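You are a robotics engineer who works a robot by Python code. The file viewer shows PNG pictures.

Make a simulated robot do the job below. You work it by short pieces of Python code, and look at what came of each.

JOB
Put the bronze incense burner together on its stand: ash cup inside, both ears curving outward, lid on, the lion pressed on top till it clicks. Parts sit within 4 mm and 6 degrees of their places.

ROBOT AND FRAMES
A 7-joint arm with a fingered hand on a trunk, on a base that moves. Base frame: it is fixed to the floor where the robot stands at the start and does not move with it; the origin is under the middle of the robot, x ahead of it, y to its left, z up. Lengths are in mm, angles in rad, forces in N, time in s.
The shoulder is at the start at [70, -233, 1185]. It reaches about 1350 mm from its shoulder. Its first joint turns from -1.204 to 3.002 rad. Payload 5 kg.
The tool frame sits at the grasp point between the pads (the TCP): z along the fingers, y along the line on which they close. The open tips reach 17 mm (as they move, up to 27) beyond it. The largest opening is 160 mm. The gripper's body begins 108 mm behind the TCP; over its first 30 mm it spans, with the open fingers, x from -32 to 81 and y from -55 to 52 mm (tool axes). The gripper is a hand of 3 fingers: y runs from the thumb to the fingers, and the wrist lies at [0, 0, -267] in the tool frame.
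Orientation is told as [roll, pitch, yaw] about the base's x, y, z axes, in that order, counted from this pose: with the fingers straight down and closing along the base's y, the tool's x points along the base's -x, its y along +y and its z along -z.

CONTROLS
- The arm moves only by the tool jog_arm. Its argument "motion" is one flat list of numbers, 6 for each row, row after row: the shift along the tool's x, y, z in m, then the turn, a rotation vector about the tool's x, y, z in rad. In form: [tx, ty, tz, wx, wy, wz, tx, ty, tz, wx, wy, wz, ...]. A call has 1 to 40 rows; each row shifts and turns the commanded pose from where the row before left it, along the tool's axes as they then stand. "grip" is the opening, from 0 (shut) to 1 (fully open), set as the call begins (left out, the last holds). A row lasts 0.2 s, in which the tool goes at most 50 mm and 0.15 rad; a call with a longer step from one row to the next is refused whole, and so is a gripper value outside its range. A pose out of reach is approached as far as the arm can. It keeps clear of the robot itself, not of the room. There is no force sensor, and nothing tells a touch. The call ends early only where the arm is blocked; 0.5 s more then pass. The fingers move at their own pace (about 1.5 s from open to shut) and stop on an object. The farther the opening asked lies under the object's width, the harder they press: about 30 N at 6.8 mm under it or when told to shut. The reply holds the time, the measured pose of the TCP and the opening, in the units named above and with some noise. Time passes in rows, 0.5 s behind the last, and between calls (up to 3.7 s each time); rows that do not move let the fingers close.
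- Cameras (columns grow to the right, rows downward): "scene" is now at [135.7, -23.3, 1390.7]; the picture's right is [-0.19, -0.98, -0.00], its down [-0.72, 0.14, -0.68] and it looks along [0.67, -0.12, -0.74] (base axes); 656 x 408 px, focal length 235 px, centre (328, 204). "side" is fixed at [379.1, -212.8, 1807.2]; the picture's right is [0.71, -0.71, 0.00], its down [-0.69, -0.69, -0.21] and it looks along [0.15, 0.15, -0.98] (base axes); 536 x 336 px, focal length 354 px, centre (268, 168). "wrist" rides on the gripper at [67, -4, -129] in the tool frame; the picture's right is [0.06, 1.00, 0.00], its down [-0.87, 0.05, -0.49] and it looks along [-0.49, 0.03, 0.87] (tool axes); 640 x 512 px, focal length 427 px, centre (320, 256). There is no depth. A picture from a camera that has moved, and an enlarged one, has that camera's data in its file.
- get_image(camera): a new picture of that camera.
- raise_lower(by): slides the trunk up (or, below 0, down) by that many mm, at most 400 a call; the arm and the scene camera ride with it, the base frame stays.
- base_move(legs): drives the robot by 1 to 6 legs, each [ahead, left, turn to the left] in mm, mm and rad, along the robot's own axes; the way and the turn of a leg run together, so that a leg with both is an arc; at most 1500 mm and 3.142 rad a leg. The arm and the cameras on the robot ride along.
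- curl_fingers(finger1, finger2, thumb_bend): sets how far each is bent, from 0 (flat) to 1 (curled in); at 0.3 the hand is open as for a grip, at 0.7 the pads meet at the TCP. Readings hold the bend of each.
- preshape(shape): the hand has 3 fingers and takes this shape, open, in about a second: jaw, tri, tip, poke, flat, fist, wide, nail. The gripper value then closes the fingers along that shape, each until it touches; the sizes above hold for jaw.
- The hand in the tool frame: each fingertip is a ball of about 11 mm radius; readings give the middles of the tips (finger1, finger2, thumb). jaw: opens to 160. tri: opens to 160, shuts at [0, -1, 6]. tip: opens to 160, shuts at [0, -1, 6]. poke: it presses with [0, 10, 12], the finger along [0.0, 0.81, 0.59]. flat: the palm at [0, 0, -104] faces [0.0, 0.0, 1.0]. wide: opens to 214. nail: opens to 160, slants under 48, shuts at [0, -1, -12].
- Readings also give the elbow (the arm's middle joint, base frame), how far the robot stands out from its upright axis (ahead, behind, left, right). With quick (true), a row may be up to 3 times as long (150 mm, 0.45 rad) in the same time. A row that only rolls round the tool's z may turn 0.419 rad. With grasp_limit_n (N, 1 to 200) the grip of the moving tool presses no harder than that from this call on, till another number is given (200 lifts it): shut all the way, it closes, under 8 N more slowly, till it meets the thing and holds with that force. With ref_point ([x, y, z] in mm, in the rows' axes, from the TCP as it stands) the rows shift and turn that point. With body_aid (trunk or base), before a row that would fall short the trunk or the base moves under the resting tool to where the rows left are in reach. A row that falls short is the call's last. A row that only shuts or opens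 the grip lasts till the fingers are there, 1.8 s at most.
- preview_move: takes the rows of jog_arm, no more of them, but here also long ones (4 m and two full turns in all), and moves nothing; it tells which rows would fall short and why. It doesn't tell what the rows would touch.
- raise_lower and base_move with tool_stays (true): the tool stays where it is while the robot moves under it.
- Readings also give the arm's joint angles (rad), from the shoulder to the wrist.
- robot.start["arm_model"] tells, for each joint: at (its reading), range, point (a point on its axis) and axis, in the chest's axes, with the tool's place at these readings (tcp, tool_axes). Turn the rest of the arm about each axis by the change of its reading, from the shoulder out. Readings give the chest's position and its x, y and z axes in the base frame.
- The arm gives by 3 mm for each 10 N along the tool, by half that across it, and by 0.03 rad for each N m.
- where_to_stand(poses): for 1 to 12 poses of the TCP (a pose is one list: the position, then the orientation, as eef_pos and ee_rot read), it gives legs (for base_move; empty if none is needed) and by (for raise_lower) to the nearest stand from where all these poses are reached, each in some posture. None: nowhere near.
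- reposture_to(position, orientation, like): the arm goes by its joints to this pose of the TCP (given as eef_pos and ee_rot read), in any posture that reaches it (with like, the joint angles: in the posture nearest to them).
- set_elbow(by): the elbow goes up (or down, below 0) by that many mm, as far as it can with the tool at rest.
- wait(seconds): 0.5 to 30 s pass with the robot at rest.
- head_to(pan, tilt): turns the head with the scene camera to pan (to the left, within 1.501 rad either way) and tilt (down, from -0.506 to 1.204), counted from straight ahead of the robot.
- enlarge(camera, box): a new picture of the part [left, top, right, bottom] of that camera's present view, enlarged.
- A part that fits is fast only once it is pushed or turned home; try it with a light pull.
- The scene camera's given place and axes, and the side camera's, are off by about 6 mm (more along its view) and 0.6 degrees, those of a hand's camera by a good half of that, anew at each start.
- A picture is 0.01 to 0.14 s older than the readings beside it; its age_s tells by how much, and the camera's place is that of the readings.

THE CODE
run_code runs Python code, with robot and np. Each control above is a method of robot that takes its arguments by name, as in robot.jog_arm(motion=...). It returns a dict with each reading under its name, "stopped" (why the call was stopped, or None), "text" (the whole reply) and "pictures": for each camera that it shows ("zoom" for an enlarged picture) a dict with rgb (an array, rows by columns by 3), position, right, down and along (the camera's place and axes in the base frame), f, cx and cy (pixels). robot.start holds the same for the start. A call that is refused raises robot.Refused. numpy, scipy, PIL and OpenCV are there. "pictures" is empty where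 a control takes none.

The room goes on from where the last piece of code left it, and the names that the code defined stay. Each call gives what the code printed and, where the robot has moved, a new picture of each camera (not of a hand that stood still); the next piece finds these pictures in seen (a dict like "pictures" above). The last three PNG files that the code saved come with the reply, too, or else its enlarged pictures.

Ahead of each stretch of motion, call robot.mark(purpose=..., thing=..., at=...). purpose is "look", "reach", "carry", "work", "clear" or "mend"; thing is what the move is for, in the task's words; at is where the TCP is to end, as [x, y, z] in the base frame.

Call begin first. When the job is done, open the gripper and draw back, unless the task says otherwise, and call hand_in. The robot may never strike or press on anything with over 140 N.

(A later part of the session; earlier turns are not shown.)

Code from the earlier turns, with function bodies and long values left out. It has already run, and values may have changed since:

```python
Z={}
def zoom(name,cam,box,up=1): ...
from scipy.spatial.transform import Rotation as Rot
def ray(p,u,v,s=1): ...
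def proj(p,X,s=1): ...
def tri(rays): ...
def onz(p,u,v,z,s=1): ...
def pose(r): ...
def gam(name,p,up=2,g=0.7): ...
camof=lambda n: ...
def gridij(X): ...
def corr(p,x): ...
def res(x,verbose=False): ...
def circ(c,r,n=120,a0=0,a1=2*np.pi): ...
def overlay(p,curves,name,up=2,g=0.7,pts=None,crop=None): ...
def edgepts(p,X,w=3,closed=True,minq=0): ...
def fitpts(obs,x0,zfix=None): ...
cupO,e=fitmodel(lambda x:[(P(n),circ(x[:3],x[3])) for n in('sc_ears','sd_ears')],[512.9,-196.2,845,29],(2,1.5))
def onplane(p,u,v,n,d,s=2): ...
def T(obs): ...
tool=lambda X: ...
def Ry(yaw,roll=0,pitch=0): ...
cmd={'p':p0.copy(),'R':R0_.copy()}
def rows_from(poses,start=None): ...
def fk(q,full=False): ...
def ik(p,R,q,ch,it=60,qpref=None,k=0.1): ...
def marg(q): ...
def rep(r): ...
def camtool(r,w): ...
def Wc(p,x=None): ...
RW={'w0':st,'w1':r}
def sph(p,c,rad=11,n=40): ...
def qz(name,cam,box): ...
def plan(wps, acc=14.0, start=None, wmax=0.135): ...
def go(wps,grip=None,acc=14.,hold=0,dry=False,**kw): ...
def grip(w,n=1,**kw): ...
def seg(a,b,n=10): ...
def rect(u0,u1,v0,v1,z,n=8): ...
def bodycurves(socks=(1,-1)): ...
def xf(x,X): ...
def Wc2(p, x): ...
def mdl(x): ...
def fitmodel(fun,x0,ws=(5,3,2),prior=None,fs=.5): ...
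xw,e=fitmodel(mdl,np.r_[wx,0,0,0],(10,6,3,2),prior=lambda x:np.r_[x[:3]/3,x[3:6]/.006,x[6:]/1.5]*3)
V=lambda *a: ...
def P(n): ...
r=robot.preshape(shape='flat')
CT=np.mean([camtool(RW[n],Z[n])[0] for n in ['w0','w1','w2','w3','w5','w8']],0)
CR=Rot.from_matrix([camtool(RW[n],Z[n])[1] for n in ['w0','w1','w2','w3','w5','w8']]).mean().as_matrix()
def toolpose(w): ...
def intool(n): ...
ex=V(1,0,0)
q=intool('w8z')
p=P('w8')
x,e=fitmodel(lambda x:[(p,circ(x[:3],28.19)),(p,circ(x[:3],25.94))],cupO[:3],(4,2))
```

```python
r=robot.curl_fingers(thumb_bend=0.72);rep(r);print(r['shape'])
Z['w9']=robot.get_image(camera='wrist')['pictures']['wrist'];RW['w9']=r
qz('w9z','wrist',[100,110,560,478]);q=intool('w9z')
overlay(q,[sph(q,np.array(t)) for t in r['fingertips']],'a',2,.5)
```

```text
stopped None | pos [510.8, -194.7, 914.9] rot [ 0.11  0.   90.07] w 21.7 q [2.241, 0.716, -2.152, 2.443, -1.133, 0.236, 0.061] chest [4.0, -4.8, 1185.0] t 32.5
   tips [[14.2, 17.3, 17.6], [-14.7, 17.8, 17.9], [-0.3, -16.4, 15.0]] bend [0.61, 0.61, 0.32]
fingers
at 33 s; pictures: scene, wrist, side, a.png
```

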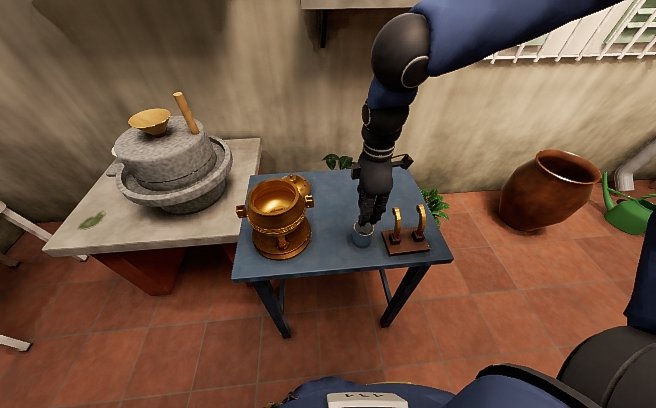

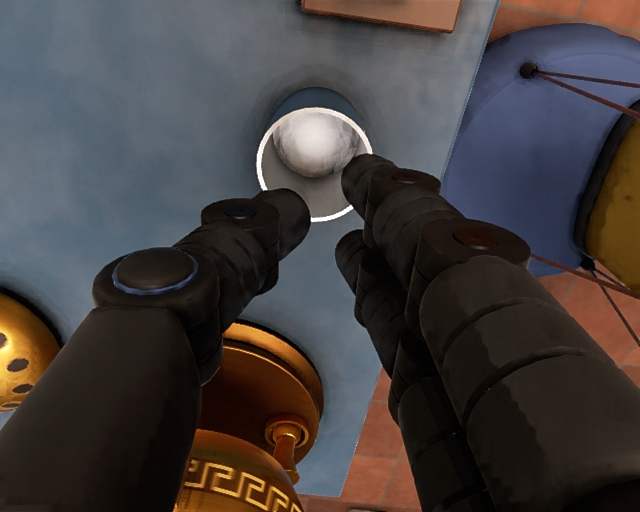

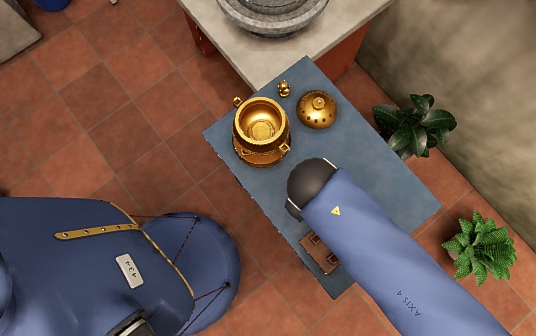

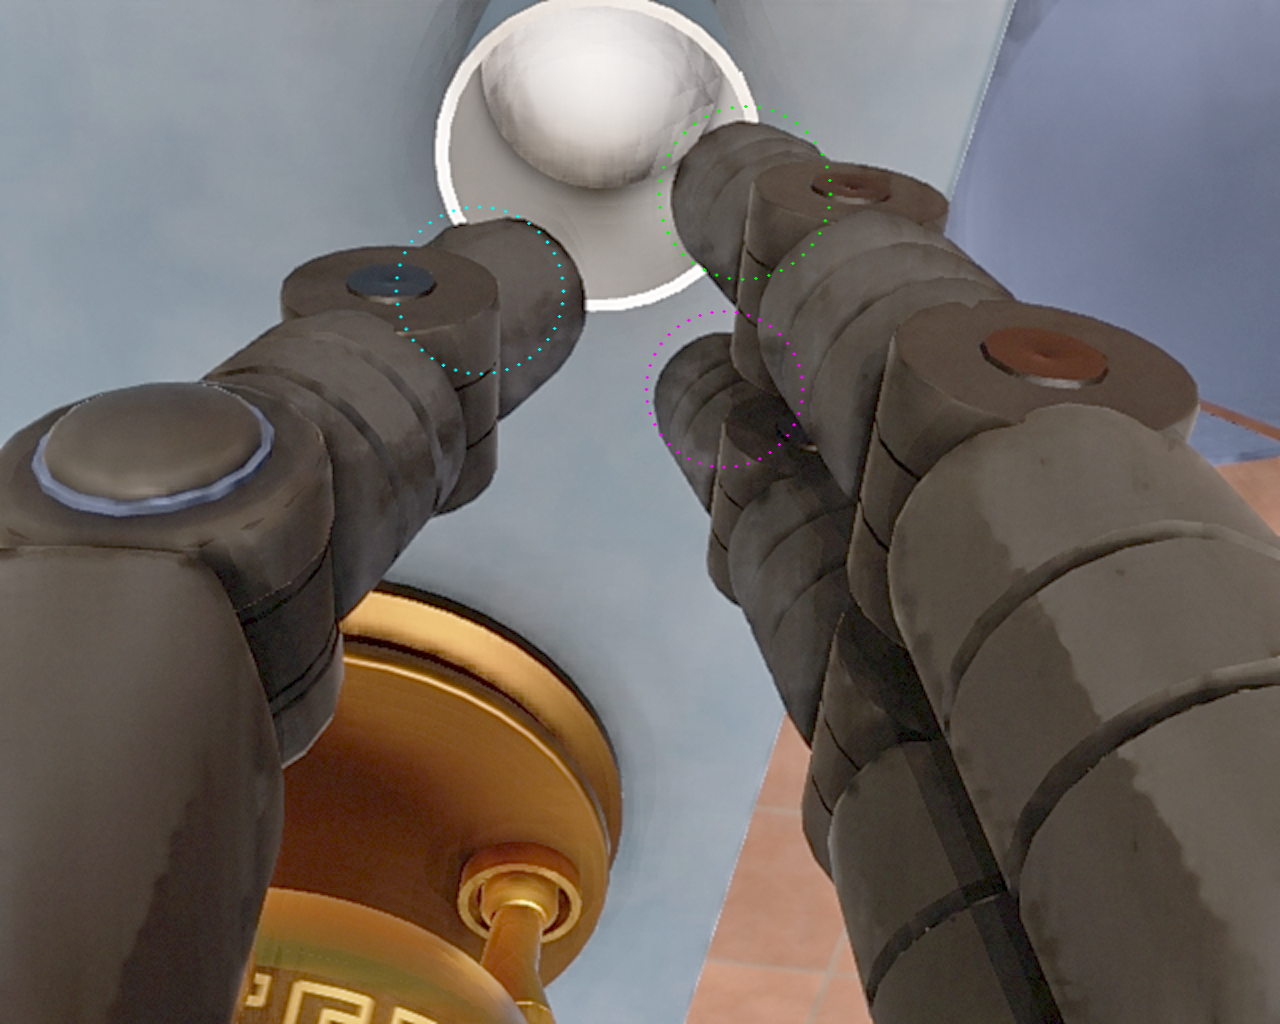

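```python
r=robot.wait(seconds=0.5);rep(r);print(r['shape'])
Z['w9']=robot.get_image(camera='wrist')['pictures']['wrist'];RW['w9']=r
qz('w9z','wrist',[100,110,560,478]);q=intool('w9z')
overlay(q,[sph(q,np.array(t)) for t in r['fingertips']],'a',2,.5)
qz('sc_h9','scene',[335,160,425,250]);gam('b',Z['sc_h9'],2,.5)
```

```text
stopped None | pos [510.8, -194.7, 914.9] rot [ 0.11  0.   90.07] w 32.8 q [2.241, 0.716, -2.152, 2.443, -1.133, 0.236, 0.061] chest [4.0, -4.8, 1185.0] t 33.0
   tips [[14.2, 17.3, 17.6], [-14.7, 17.8, 17.9], [0.5, -28.0, 14.3]] bend [0.61, 0.61, 0.33]
fingers
at 33 s; pictures: scene, wrist, side, a.png, b.png
```

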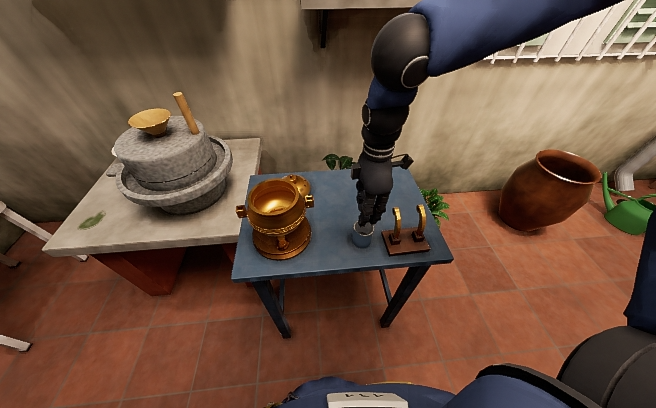

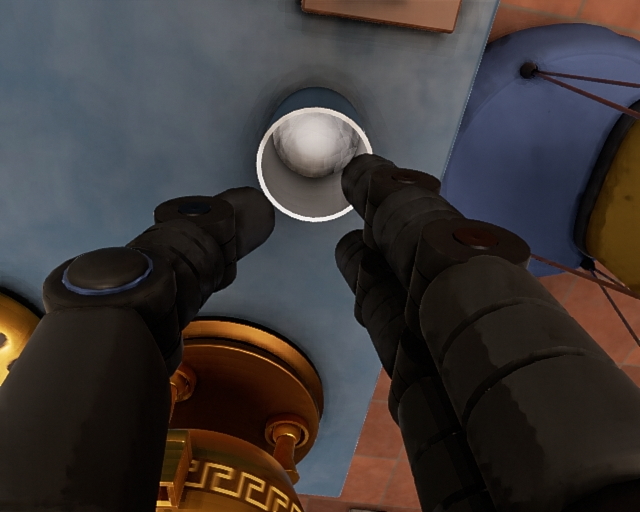

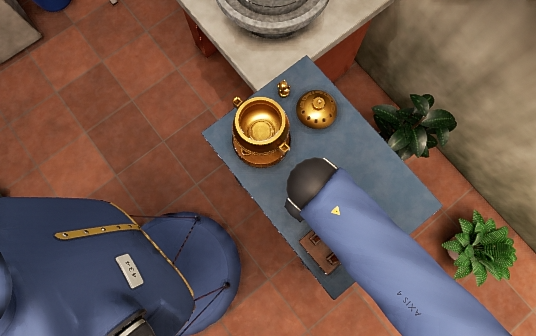

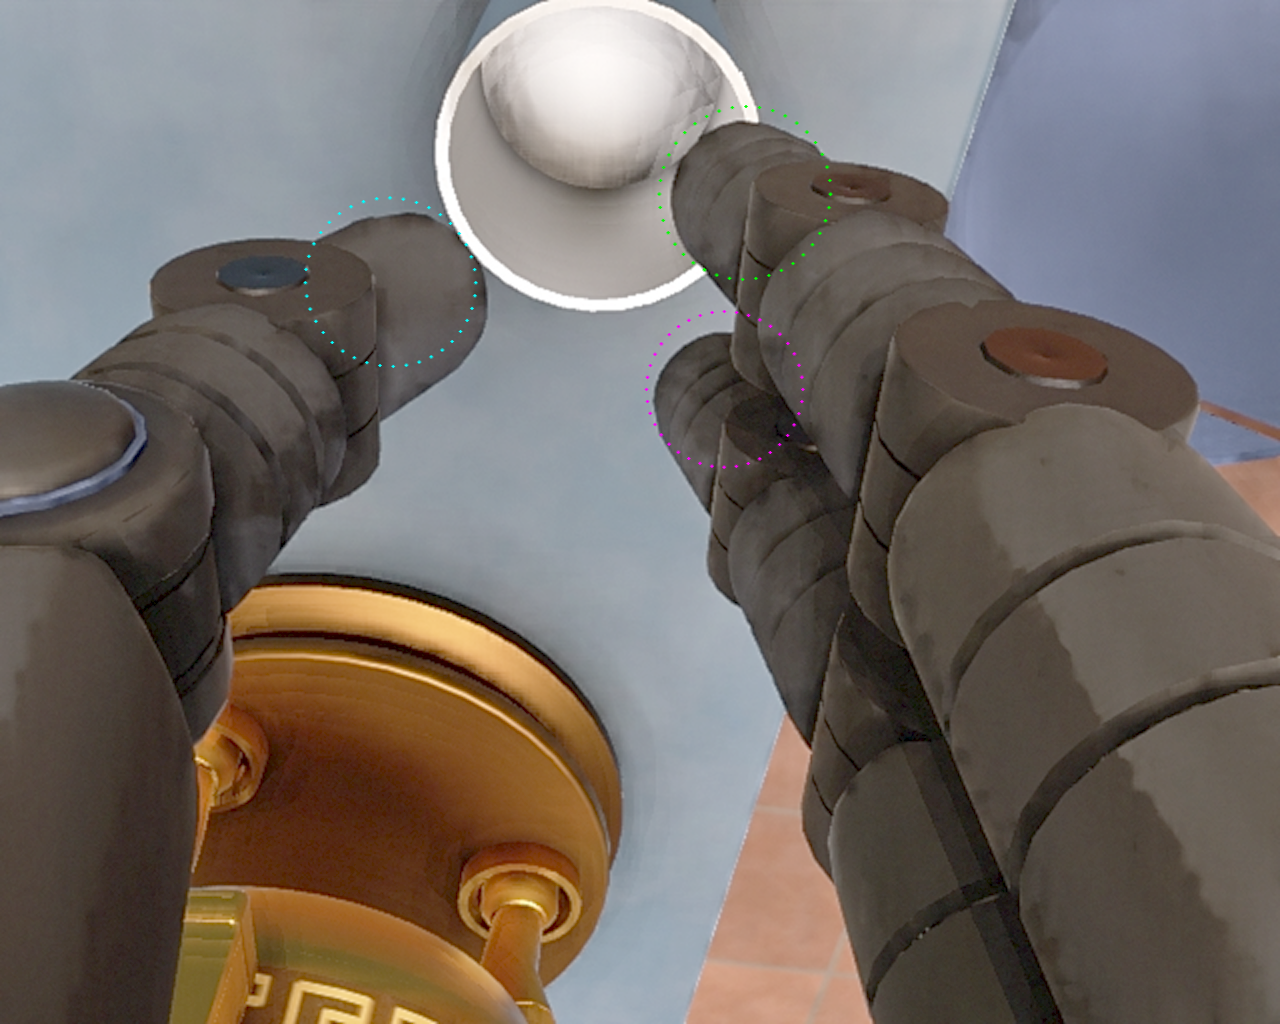

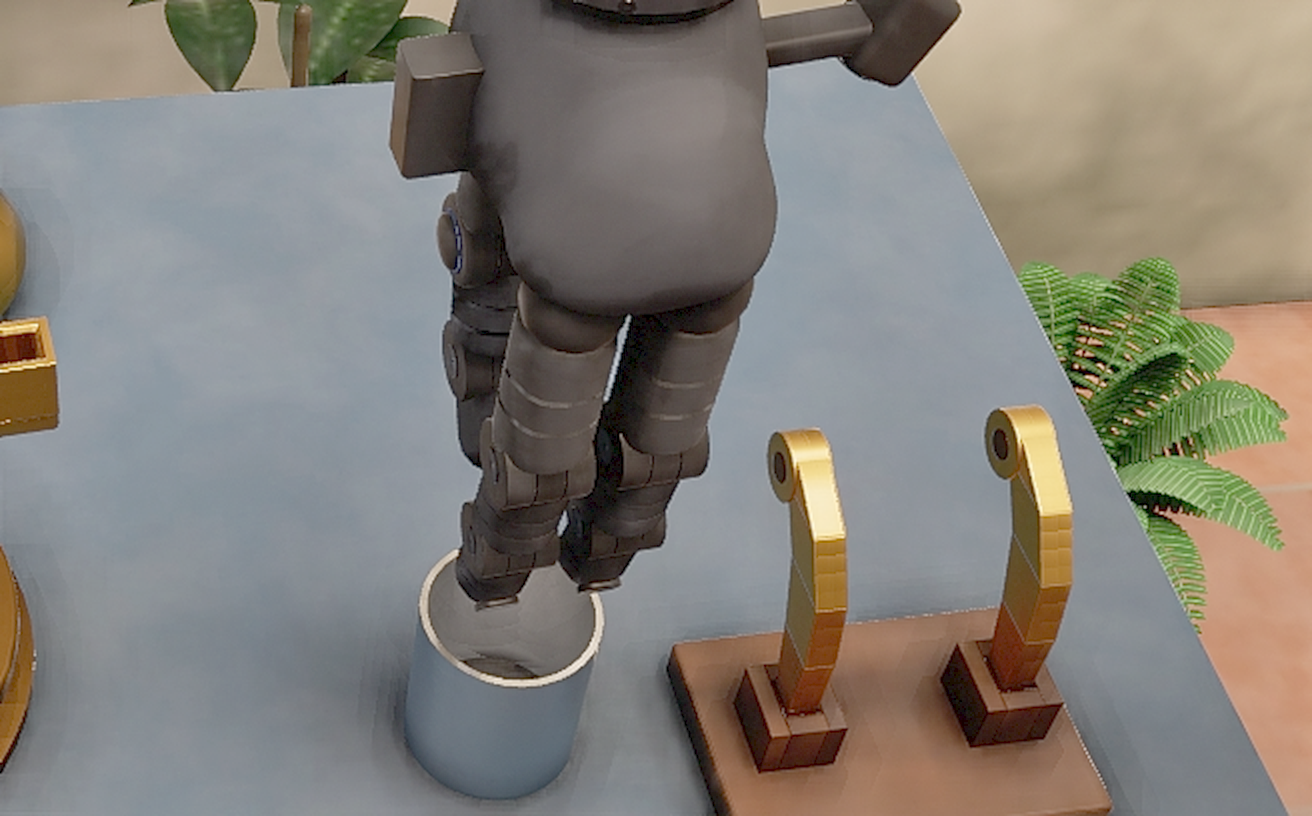

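```python
for i in range(4):
    t0=np.array(r['fingertips'][2]);r=robot.wait(seconds=0.5);rep(r)
    if np.linalg.norm(np.array(r['fingertips'][2])-t0)<1.5:break
Z['w9']=robot.get_image(camera='wrist')['pictures']['wrist'];RW['w9']=r
qz('w9z','wrist',[0,80,560,512]);q=intool('w9z')
overlay(q,[sph(q,np.array(t)) for t in r['fingertips']],'a',2,.5)
```

```text
stopped None | pos [510.8, -194.7, 914.9] rot [ 0.11  0.   90.07] w 26.5 q [2.241, 0.716, -2.152, 2.443, -1.133, 0.236, 0.061] chest [4.0, -4.8, 1185.0] t 33.5
   tips [[14.2, 17.3, 17.6], [-14.7, 17.8, 17.9], [-0.2, -19.6, 11.3]] bend [0.61, 0.61, 0.35]
stopped None | pos [510.8, -194.7, 914.9] rot [ 0.11  0.   90.07] w 21.6 q [2.241, 0.716, -2.152, 2.443, -1.133, 0.236, 0.061] chest [4.0, -4.8, 1185.0] t 34.0
   tips [[14.2, 17.3, 17.6], [-14.7, 17.8, 17.9], [0.6, -13.7, 7.3]] bend [0.61, 0.61, 0.37]
stopped None | pos [510.8, -194.7, 914.9] rot [ 0.11  0.   90.07] w 18.3 q [2.241, 0.716, -2.152, 2.443, -1.133, 0.236, 0.061] chest [4.0, -4.8, 1185.0] t 34.5
   tips [[14.2, 17.3, 17.6], [-14.7, 17.8, 17.9], [-0.6, -7.4, 2.2]] bend [0.61, 0.61, 0.73]
stopped None | pos [510.8, -194.7, 914.9] rot [ 0.11  0.   90.07] w 18.4 q [2.241, 0.716, -2.152, 2.443, -1.133, 0.236, 0.061] chest [4.0, -4.8, 1185.0] t 35.1
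   tips [[14.2, 17.3, 17.6], [-14.7, 17.8, 17.9], [-0.6, -7.4, 2.2]] bend [0.61, 0.61, 0.72]
at 35 s; pictures: scene, wrist, side, a.png
```

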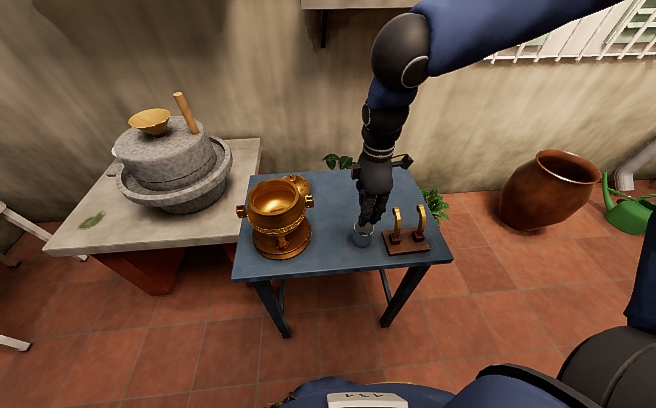

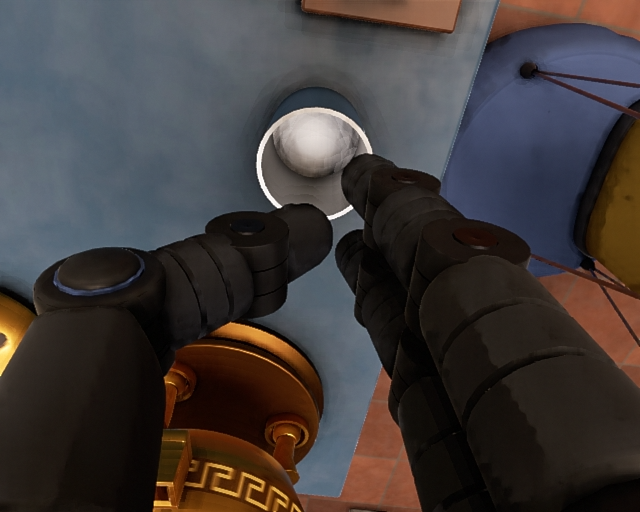

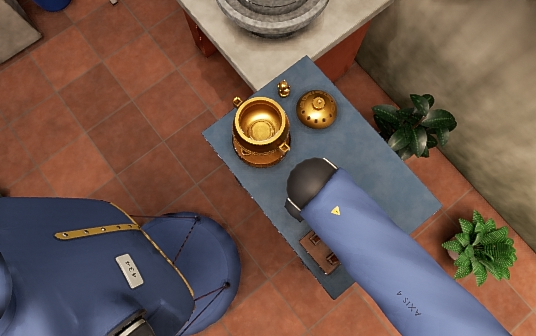

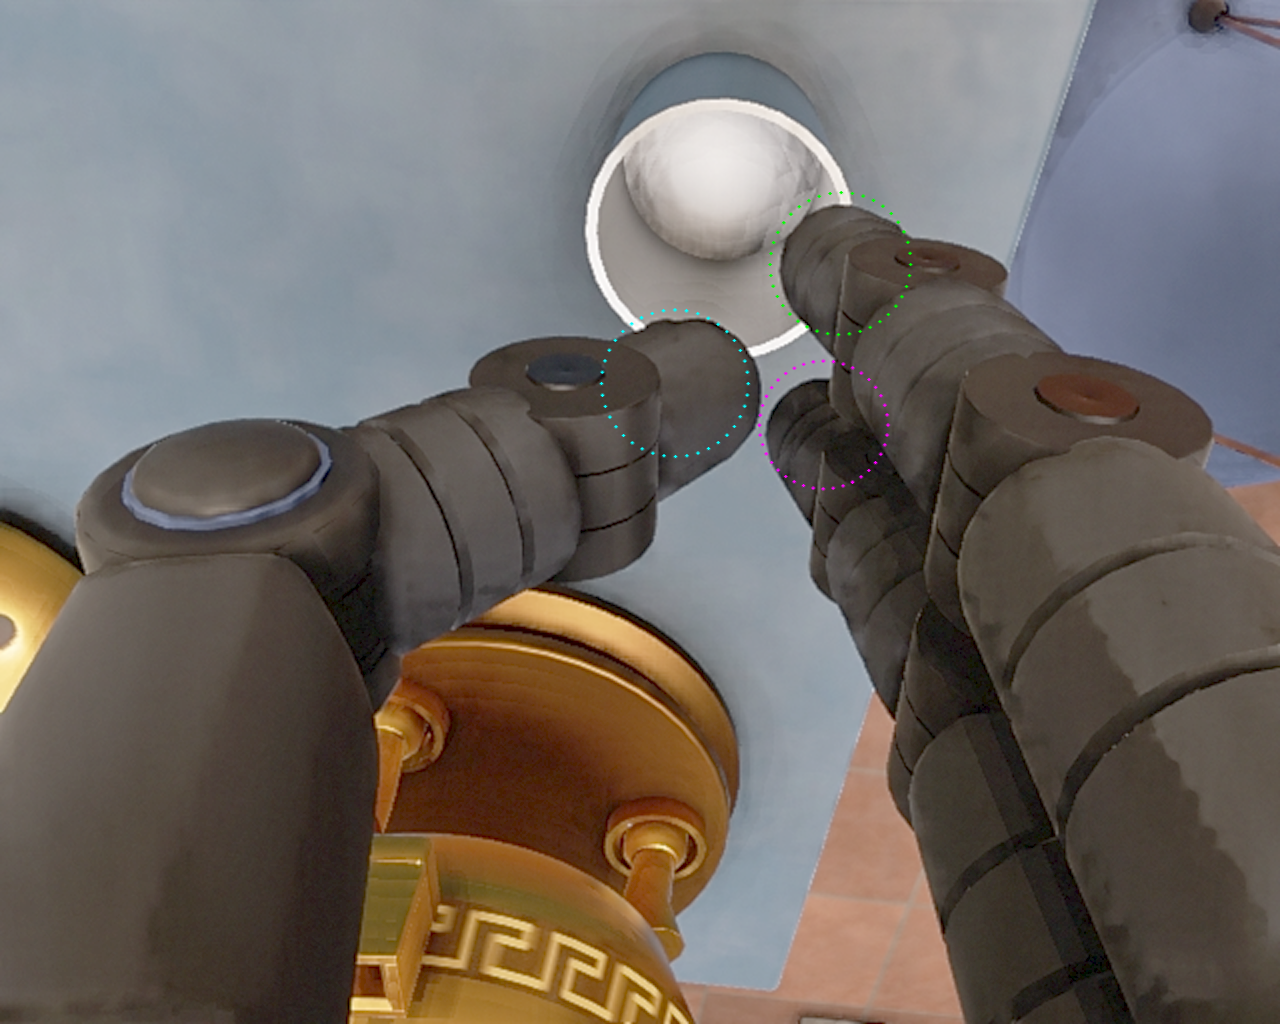

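```python
q=intool('w9z')
K={}
for nm,(u,v),xx in [('fm',(1087,397),25),('fd',(927,259),23.7),('tm',(228,470),15.5),('td',(566,371),12)]:
    K[nm]=onplane(q,u,v,ex,xx,2);print(nm,K[nm])
for nm,(u,v),xx in [('fm out',(1212,432),24),('fd out',(1007,272),23),('td out',(469,372),11.5),('td in',(660,385),11.5),('tm out',(77,520),13),('tm in',(378,485),13)]:
    print(nm,onplane(q,u,v,ex,xx,2))
ft=V(17.6,17.7);tt_=V(-7.4,2.2)
print(np.linalg.norm(K['fm'][1:]-K['fd'][1:]),np.linalg.norm(ft-K['fd'][1:]),np.linalg.norm(K['tm'][1:]-K['td'][1:]),np.linalg.norm(tt_-K['td'][1:]))
for a_,b_ in [(K['fm'][1:],K['fd'][1:]),(K['fd'][1:],ft),(K['tm'][1:],K['td'][1:]),(K['td'][1:],tt_)]:print(np.degrees(np.arctan2(*(b_-a_))))
qz('sc_h9','scene',[335,160,425,250]);qz('sd_h9','side',[250,175,330,245]);gam('b',Z['sd_h9'],2,.5)
pt,Rt=toolpose(Z['w9'])
pts=[pt+Rt@V(-xx,*K[k][1:]) for k,xx in [('fm',25),('fd',24.5),('tm',16),('td',12)]]
overlay(P('sc_h9'),[np.array([X]) for X in pts]+[sph(P('sc_h9'),pt+Rt@np.array(t)) for t in r['fingertips']],'a',2,.4)
```

```text
fm [ 25.    32.72 -48.32]
fd [23.7  25.35 -6.34]
tm [ 15.5  -46.05 -53.49]
td [ 12.   -20.01 -21.71]
fm out [ 24.    43.24 -52.18]
fd out [23.   35.79 -7.66]
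td out [ 11.5  -31.66 -22.4 ]
td in [ 11.5   -8.43 -23.18]
tm out [ 13.   -57.13 -58.88]
tm in [ 13.  -33.6 -50.9]
42.627261741414515 25.25671725419117 41.08223743266269 27.0359954186832
-9.963725999345993
-17.8598534486454
39.325789714756404
27.812638005873335
at 35 s; pictures: b.png, a.png
```

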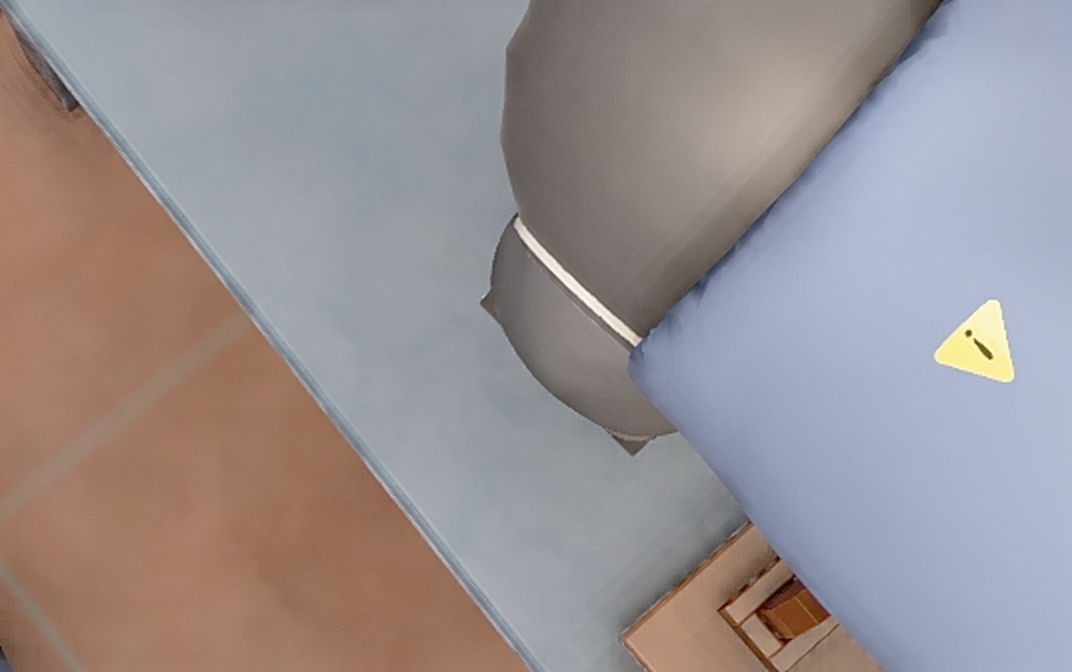

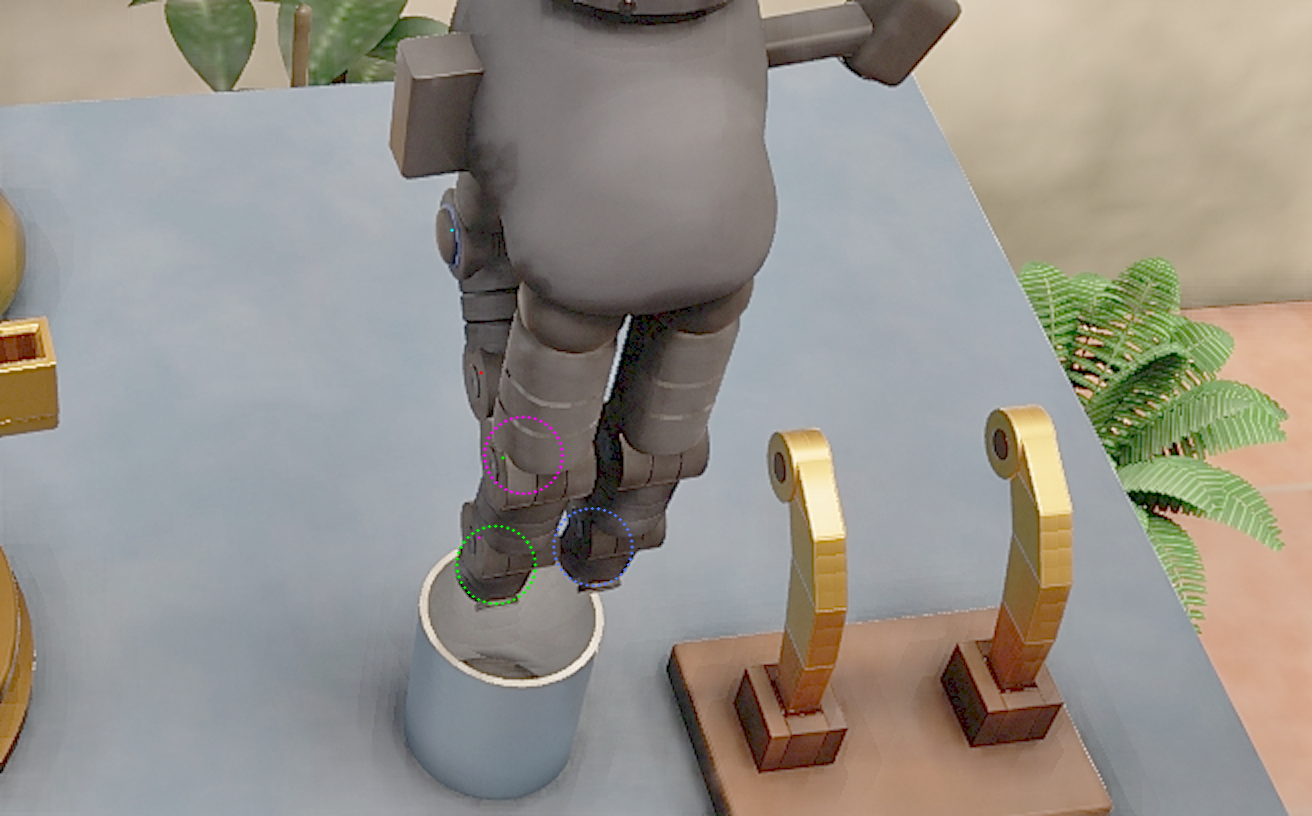

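```python
robot.mark(purpose='reach',thing='ash cup',at=[512.7,-196.1,850])
r=robot.preshape(shape='jaw');rep(r)
off=toolpose(Z['w9'])[0]+xw[6:9]-cmd['p'];print('tool - cmd',off)
CU=V(512.6,-195.9,0)
r=go([(CU+[0.8,-0.8,868],Ry(90),14)],grip=70,acc=6,hold=2)
Z['w10']=robot.get_image(camera='wrist')['pictures']['wrist'];RW['w10']=r
```

```text
stopped None | pos [510.8, -194.7, 914.9] rot [ 0.11  0.   90.07] w 159.9 q [2.241, 0.716, -2.152, 2.443, -1.133, 0.236, 0.061] chest [4.0, -4.8, 1185.0] t 36.0
   tips [[14.8, 87.5, 7.5], [-14.7, 87.3, 8.1], [-0.8, -91.1, 7.4]] bend [0.31, 0.32, 0.31]
tool - cmd [-1.46  1.24  0.51]
8 rows; cmd [ 513.4 -196.7  868. ]
stopped None | pos [512.9, -196.6, 868.6] rot [ 0.11  0.   90.07] w 60.7 q [2.166, 0.705, -2.192, 2.436, -1.108, 0.134, 0.051] chest [4.6, -4.6, 1183.1] t 38.1
   tips [[14.9, 38.8, 6.1], [-14.7, 38.8, 6.2], [0.1, -40.8, 4.3]] bend [0.56, 0.56, 0.54]
at 38 s; pictures: scene, wrist, side
```

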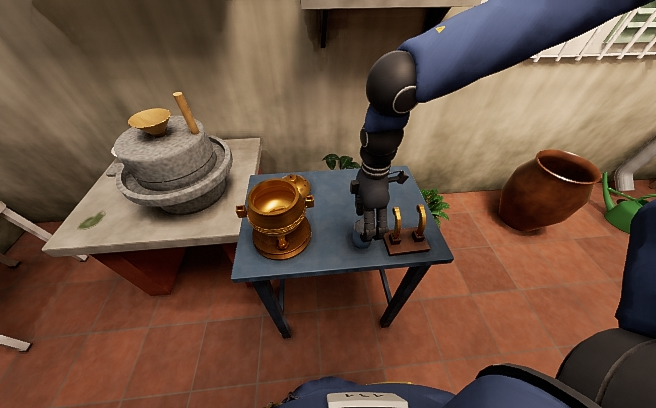

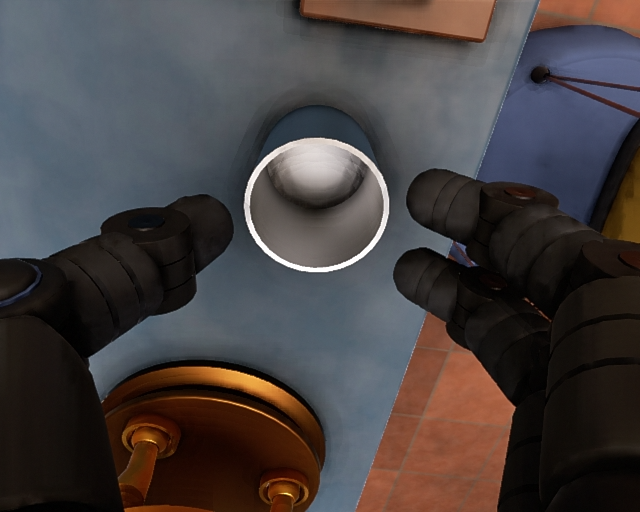

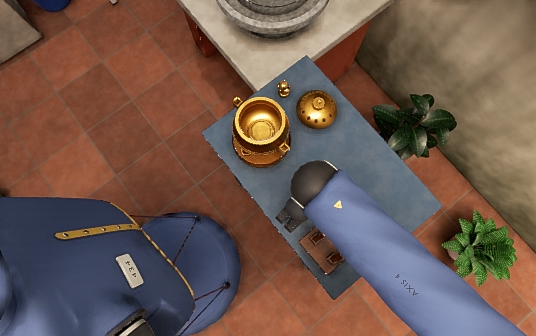

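```python
q=intool('w10')
for nm,(u,v),xx in [('fm',(632,258),25),('fd',(517,194),23.7),('tm',(8,276),15.5),('td',(147,221),12)]:
    K[nm]=onplane(q,u,v,ex,xx,1);print(nm,K[nm])
p=P('w10');x,e=fitmodel(lambda x:[(p,circ(x[:3],28.19)),(p,circ(x[:3],25.94))],cupO[:3],(6,4,2));print(x,e)
pt,Rt=toolpose(Z['w10']);print(pt,pt+xw[6:9],Rt.T@(x-pt-xw[6:9]))
qz('sc_h10','scene',[335,170,425,260]);qz('w10z','wrist',[0,100,640,400])
overlay(P('sc_h10'),[sph(P('sc_h10'),pt+xw[6:9]+Rt@np.array(t)) for t in r['fingertips']]+[circ(cupO,28.19)],'a',2,.4)
q=intool('w10z');overlay(q,[sph(q,np.array(t)) for t in r['fingertips']],'b',2,.5)
```

```text
fm [ 25.    63.36 -53.98]
fd [ 23.7   55.64 -15.52]
tm [ 15.5  -62.27 -57.53]
td [ 12.   -47.81 -21.73]
[ 514.54 -195.26  846.17] 0.19240723489416964
[ 514.94 -196.18  869.67] [ 514.45 -196.81  870.11] [-1.54 -0.1  23.95]
at 38 s; pictures: a.png, b.png
```

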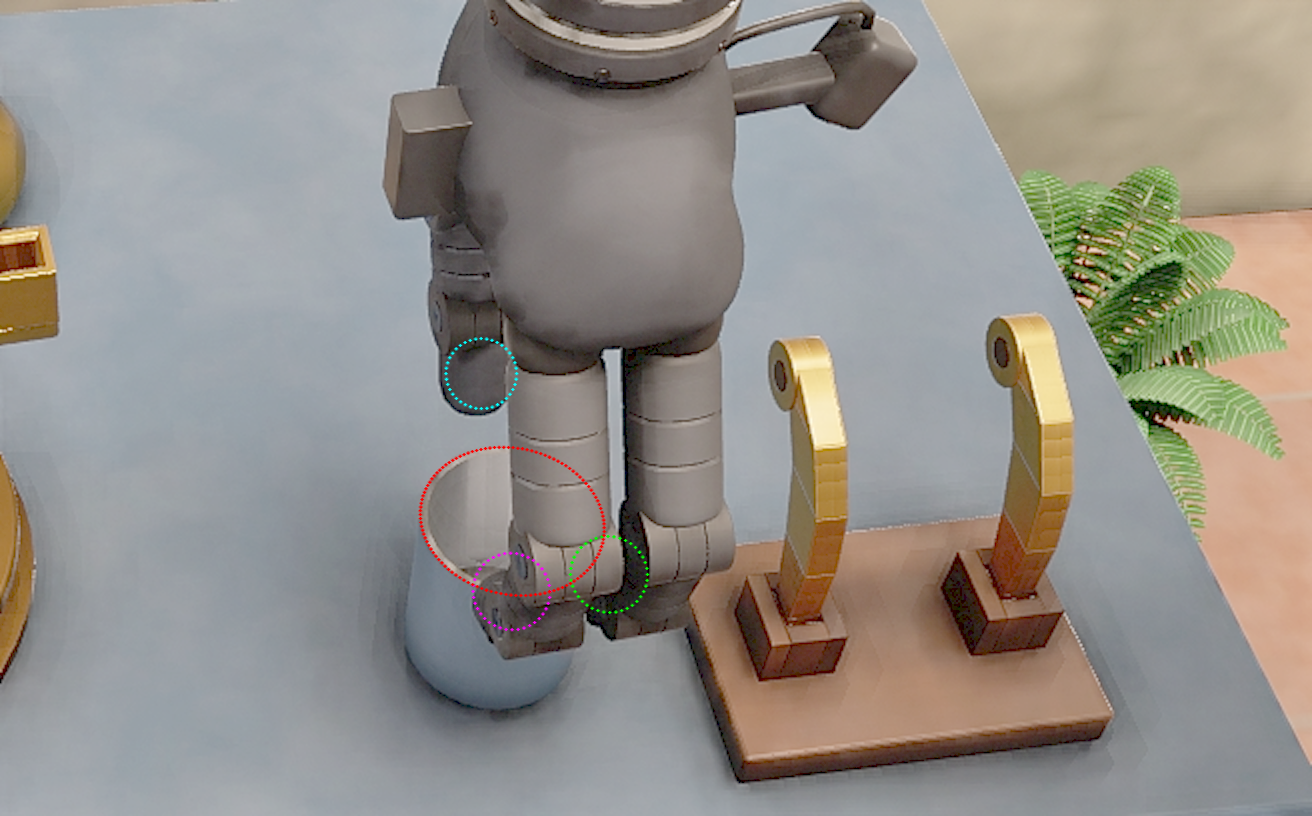

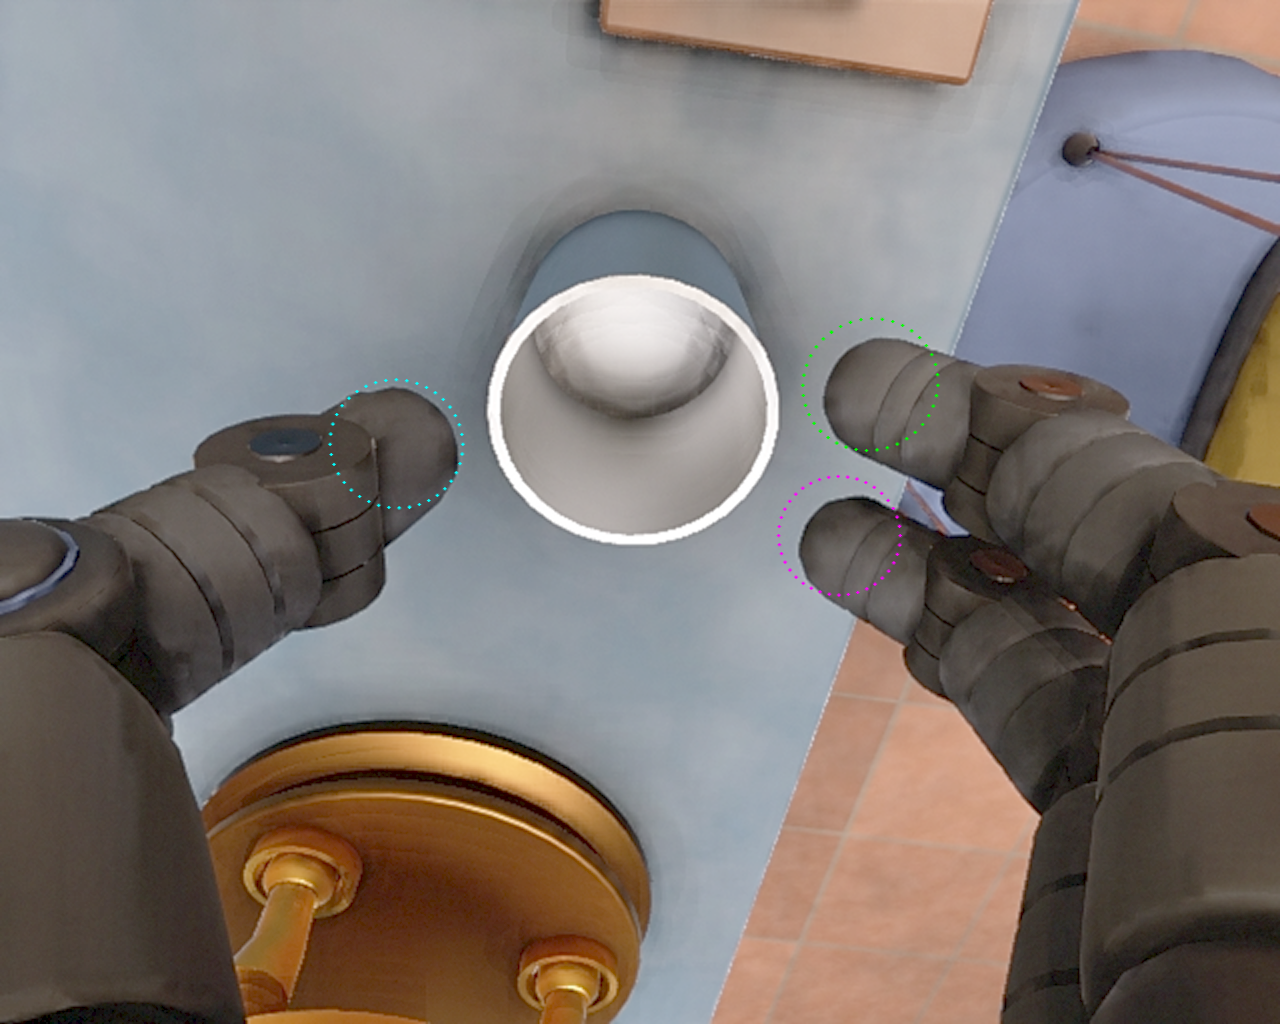

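```python
phi=7.5
def Rtilt(yaw,phi): return Ry(yaw)@Rot.from_euler('x',-phi,degrees=True).as_matrix()
Rc=Rtilt(90,phi);print(Rc)
G=V(512.7-15.7-1.5,-196.3,854)
robot.mark(purpose='reach',thing='ash cup',at=G.tolist())
r=go([(G+[0,0,27],Rc,14)],acc=8)
r=robot.preshape(shape='flat');rep(r)
r=robot.curl_fingers(thumb_bend=0.43);rep(r)
for i in range(6):
    t0=np.array(r['fingertips'][2]);r=robot.wait(seconds=0.5);rep(r)
    if np.linalg.norm(np.array(r['fingertips'][2])-t0)<1.5 or abs(r['bend'][2]-.43)<.012 and r['fingertips'][2][1]<-60 and r['fingertips'][2][2]<6:break
Z['w11']=robot.get_image(camera='wrist')['pictures']['wrist'];RW['w11']=r
```

```text
[[-0.   -0.99 -0.13]
 [-1.    0.    0.  ]
 [ 0.    0.13 -0.99]]
5 rows; cmd [ 495.5 -196.3  881. ]
stopped None | pos [495.1, -196.6, 882.7] rot [ 7.39 -0.17 89.9 ] w 69.7 q [2.173, 0.712, -2.178, 2.4, -1.119, 0.295, 0.017] chest [4.6, -4.3, 1183.1] t 39.7
   tips [[15.3, 44.1, 6.2], [-15.3, 45.4, 6.0], [0.6, -47.9, 4.8]] bend [0.53, 0.52, 0.53]
stopped None | pos [494.9, -196.7, 882.5] rot [ 7.39 -0.17 89.9 ] w 0.1 q [2.173, 0.712, -2.178, 2.4, -1.119, 0.293, 0.017] chest [4.6, -4.6, 1183.1] t 40.6
   tips [[14.6, 30.1, 19.3], [-14.2, 30.0, 18.9], [0.0, 25.8, 3.6]] bend [0.56, 0.56, 0.19]
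stopped None | pos [495.0, -196.7, 882.5] rot [ 7.39 -0.29 89.9 ] w 14.8 q [2.173, 0.712, -2.178, 2.4, -1.119, 0.295, 0.017] chest [4.6, -4.6, 1183.1] t 41.9
   tips [[15.1, 14.3, 18.0], [-15.1, 14.0, 16.9], [-0.2, -12.0, 13.8]] bend [0.63, 0.64, 0.77]
stopped None | pos [495.0, -196.7, 882.5] rot [ 7.39 -0.17 89.9 ] w 29.7 q [2.173, 0.712, -2.178, 2.4, -1.119, 0.295, 0.017] chest [4.6, -4.6, 1183.1] t 42.4
   tips [[15.1, 14.3, 18.0], [-15.1, 14.0, 16.9], [0.0, -28.0, 12.1]] bend [0.63, 0.64, 0.35]
stopped None | pos [495.0, -196.7, 882.5] rot [ 7.39 -0.17 89.9 ] w 49.9 q [2.173, 0.712, -2.178, 2.4, -1.119, 0.295, 0.017] chest [4.6, -4.6, 1183.1] t 42.9
   tips [[15.1, 14.3, 18.0], [-15.1, 14.0, 16.9], [-0.2, -48.2, 8.6]] bend [0.63, 0.64, 0.36]
stopped None | pos [495.0, -196.7, 882.5] rot [ 7.39 -0.29 89.9 ] w 62.4 q [2.173, 0.712, -2.178, 2.4, -1.119, 0.293, 0.017] chest [4.6, -4.6, 1183.1] t 43.4
   tips [[15.1, 14.3, 18.0], [-15.1, 14.0, 16.9], [-0.2, -61.2, 3.7]] bend [0.63, 0.64, 0.43]
at 43 s; pictures: scene, wrist, side
```

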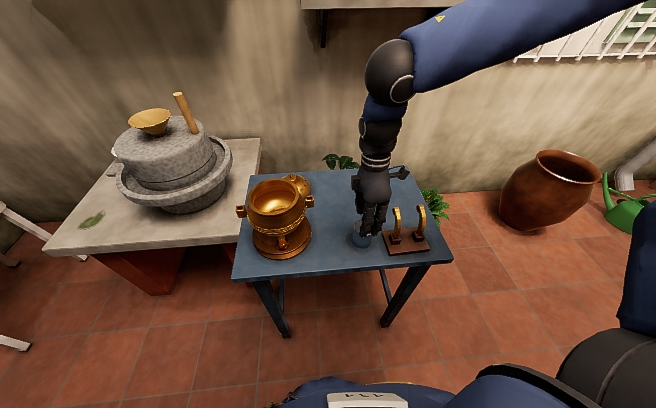

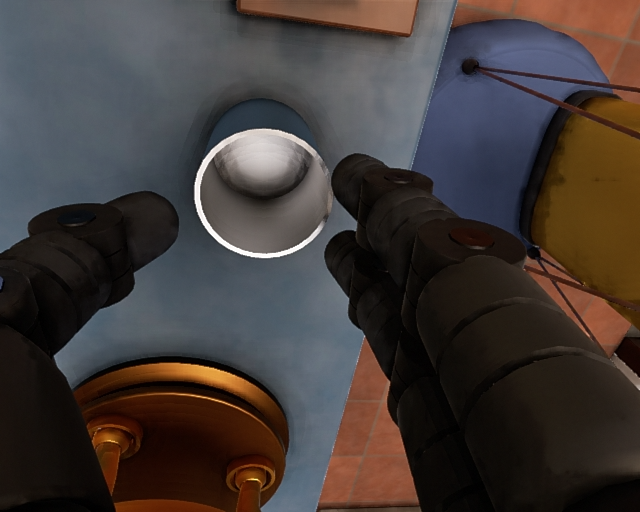

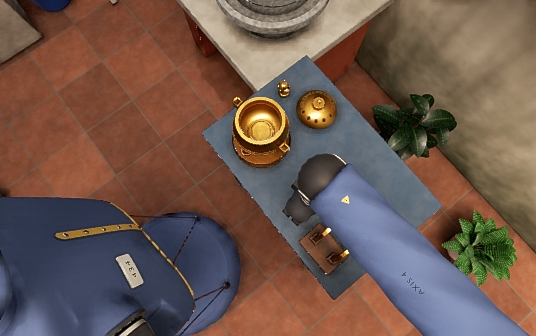

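```python
qz('w11z','wrist',[0,90,640,400]);q=intool('w11z')
overlay(q,[sph(q,np.array(t)) for t in r['fingertips']],'b',2,.5)
q=intool('w11')
for nm,(u,v),xx in [('fm',(470,238),25),('fd',(398,177),23.7),('td',(76,217),12)]:
    K[nm]=onplane(q,u,v,ex,xx,1);print(nm,K[nm])
p=P('w11');x,e=fitmodel(lambda x:[(p,circ(x[:3],28.19)),(p,circ(x[:3],25.94))],cupO[:3],(8,4,2));print(x,e)
pt,Rt=toolpose(Z['w11']);print(pt,pt+xw[6:9],Rt.T@(x-pt-xw[6:9]))
qz('sc_h11','scene',[335,170,425,260])
xs,e=fitmodel(lambda x:[(P('sc_h11'),circ([x[0],x[1],845.8],28.19,60,0,2.6))],cupO[:2],(3,2));print(xs,e)
overlay(P('sc_h11'),[sph(P('sc_h11'),pt+xw[6:9]+Rt@np.array(t)) for t in r['fingertips']]+[circ(cupO,28.19)],'a',2,.4)
for t in r['fingertips']:print(pt+xw[6:9]+Rt@np.array(t))
```

```text
fm [ 25.    31.42 -48.63]
fd [23.7  23.04 -6.44]
td [ 12.   -67.23 -21.61]
[ 513.9  -196.26  846.27] 0.19566588644251362
[ 497.8  -197.69  882.89] [ 497.31 -198.32  883.33] [ -1.99 -21.22  34.62]
[ 512.71 -196.25] 0.08337351666288953
[ 480.82 -213.39  867.29]
[ 481.25 -183.2   868.4 ]
[ 557.52 -198.09  871.8 ]
at 43 s; pictures: b.png, a.png
```

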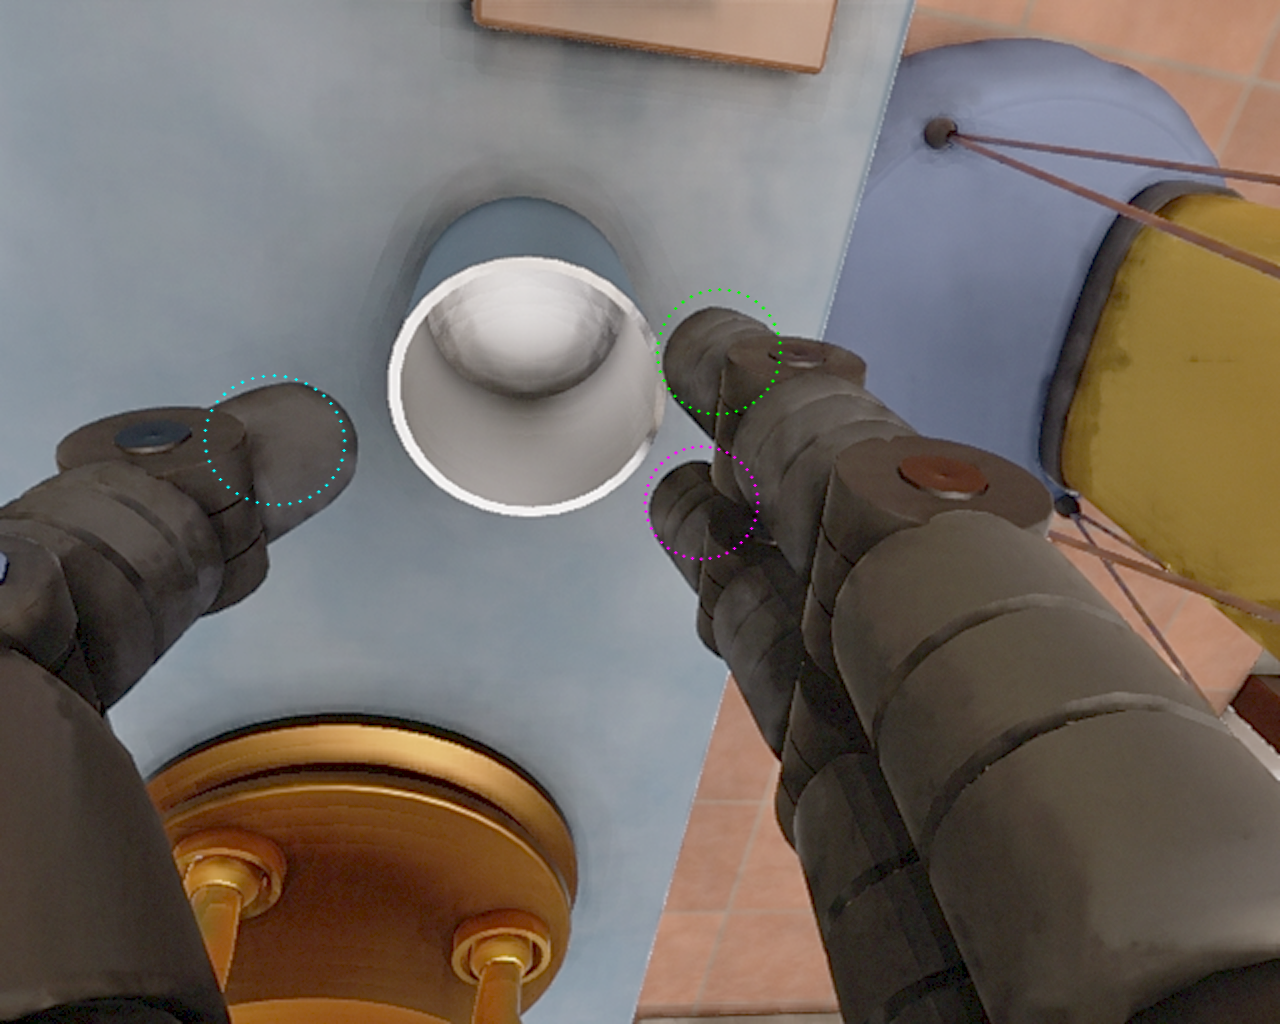

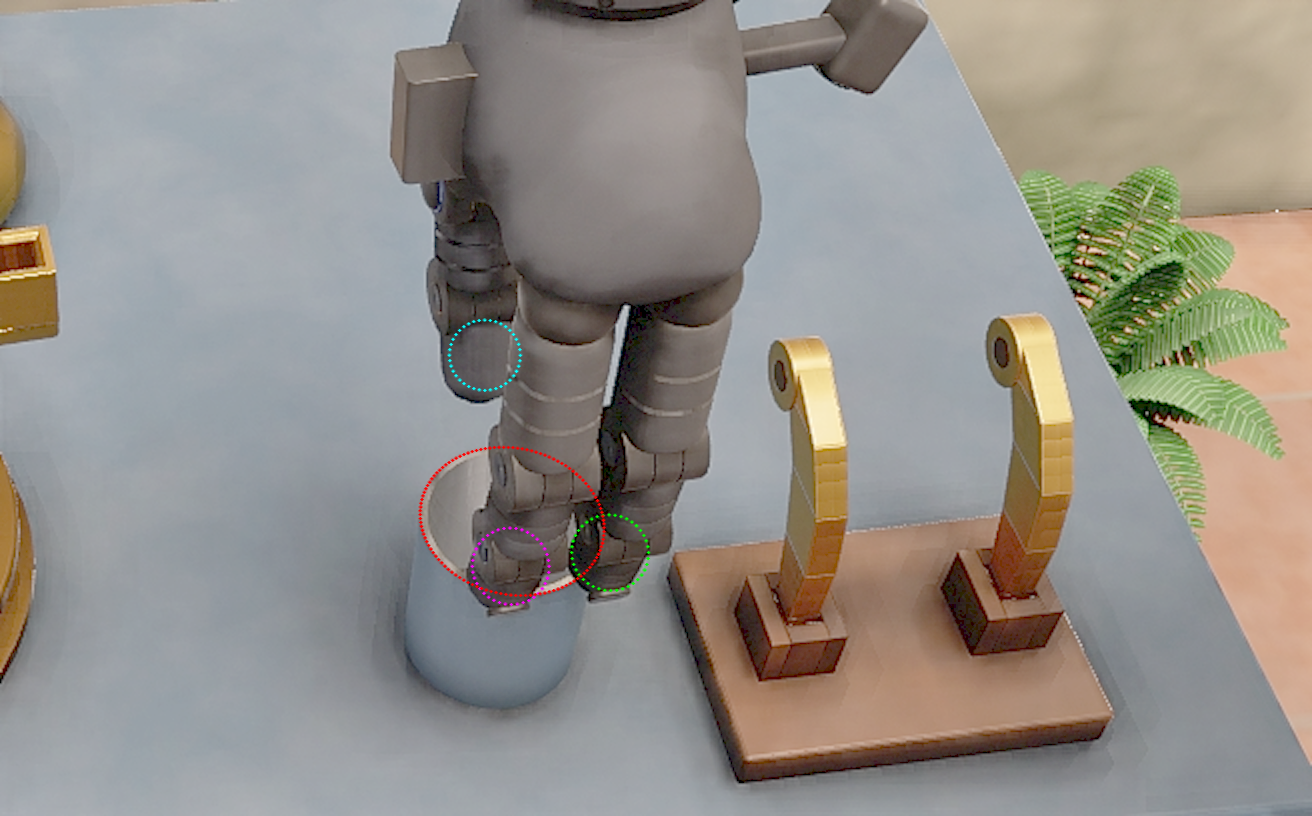

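```python
cup_t=Rt.T@(x-pt-xw[6:9])
cup_c=cmd['p']+cmd['R']@cup_t;print('cup in command frame',cup_c)
phi=4;Rc=Rtilt(90,phi)
G=cup_c+V(-21.4,-1.0,4.4);print(G)
robot.mark(purpose='reach',thing='ash cup',at=G.tolist())
r=robot.curl_fingers(thumb_bend=0.395);rep(r)
r=go([(G+V(-1.2,0,16),Rc,8,6),(G+V(-.8,0,5),Rc,7,3),(G,Rc,5)],acc=6,grasp_limit_n=15)
Z['w12']=robot.get_image(camera='wrist')['pictures']['wrist'];RW['w12']=r
def cupfit(n,x0,ws=(8,4,2)):
    q=intool(n)
    return fitmodel(lambda x:[(q,Rot.from_euler('xy',x[3:5],degrees=True).apply(circ([0,0,0],rad))+x[:3]) for rad in(28.19,25.94)],x0,ws)
xc,e=cupfit('w12',[*(Rc.T@(cup_c-G)),phi,0]);print(xc,e)
qz('w12z','wrist',[0,90,640,400]);q=intool('w12z')
overlay(q,[sph(q,np.array(t)) for t in r['fingertips']]+[Rot.from_euler('xy',xc[3:5],degrees=True).apply(circ([0,0,0],28.19))+xc[:3]],'b',2,.5)
```

```text
cup in command frame [ 512.02 -194.31  843.91]
[ 490.62 -195.31  848.31]
stopped None | pos [495.0, -196.7, 882.5] rot [ 7.39 -0.17 89.9 ] w 76.7 q [2.173, 0.712, -2.178, 2.4, -1.119, 0.295, 0.017] chest [4.6, -4.6, 1183.1] t 44.4
   tips [[15.1, 14.3, 18.0], [-15.1, 14.0, 16.9], [0.0, -75.4, 5.4]] bend [0.63, 0.64, 0.41]
6 rows; cmd [ 490.62 -195.31  848.31]
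stopped None | pos [489.5, -196.3, 849.0] rot [ 4.01  0.   90.13] w 78.8 q [2.124, 0.702, -2.203, 2.44, -1.098, 0.152, 0.052] chest [5.4, -5.5, 1184.4] t 45.9
   tips [[15.1, 14.3, 18.0], [-15.1, 14.0, 16.9], [-0.3, -77.2, 4.8]] bend [0.63, 0.64, 0.4]
[ -1.79 -22.39   2.69   3.95   0.22] 0.18725534991666487
at 46 s; pictures: scene, wrist, side, b.png
```

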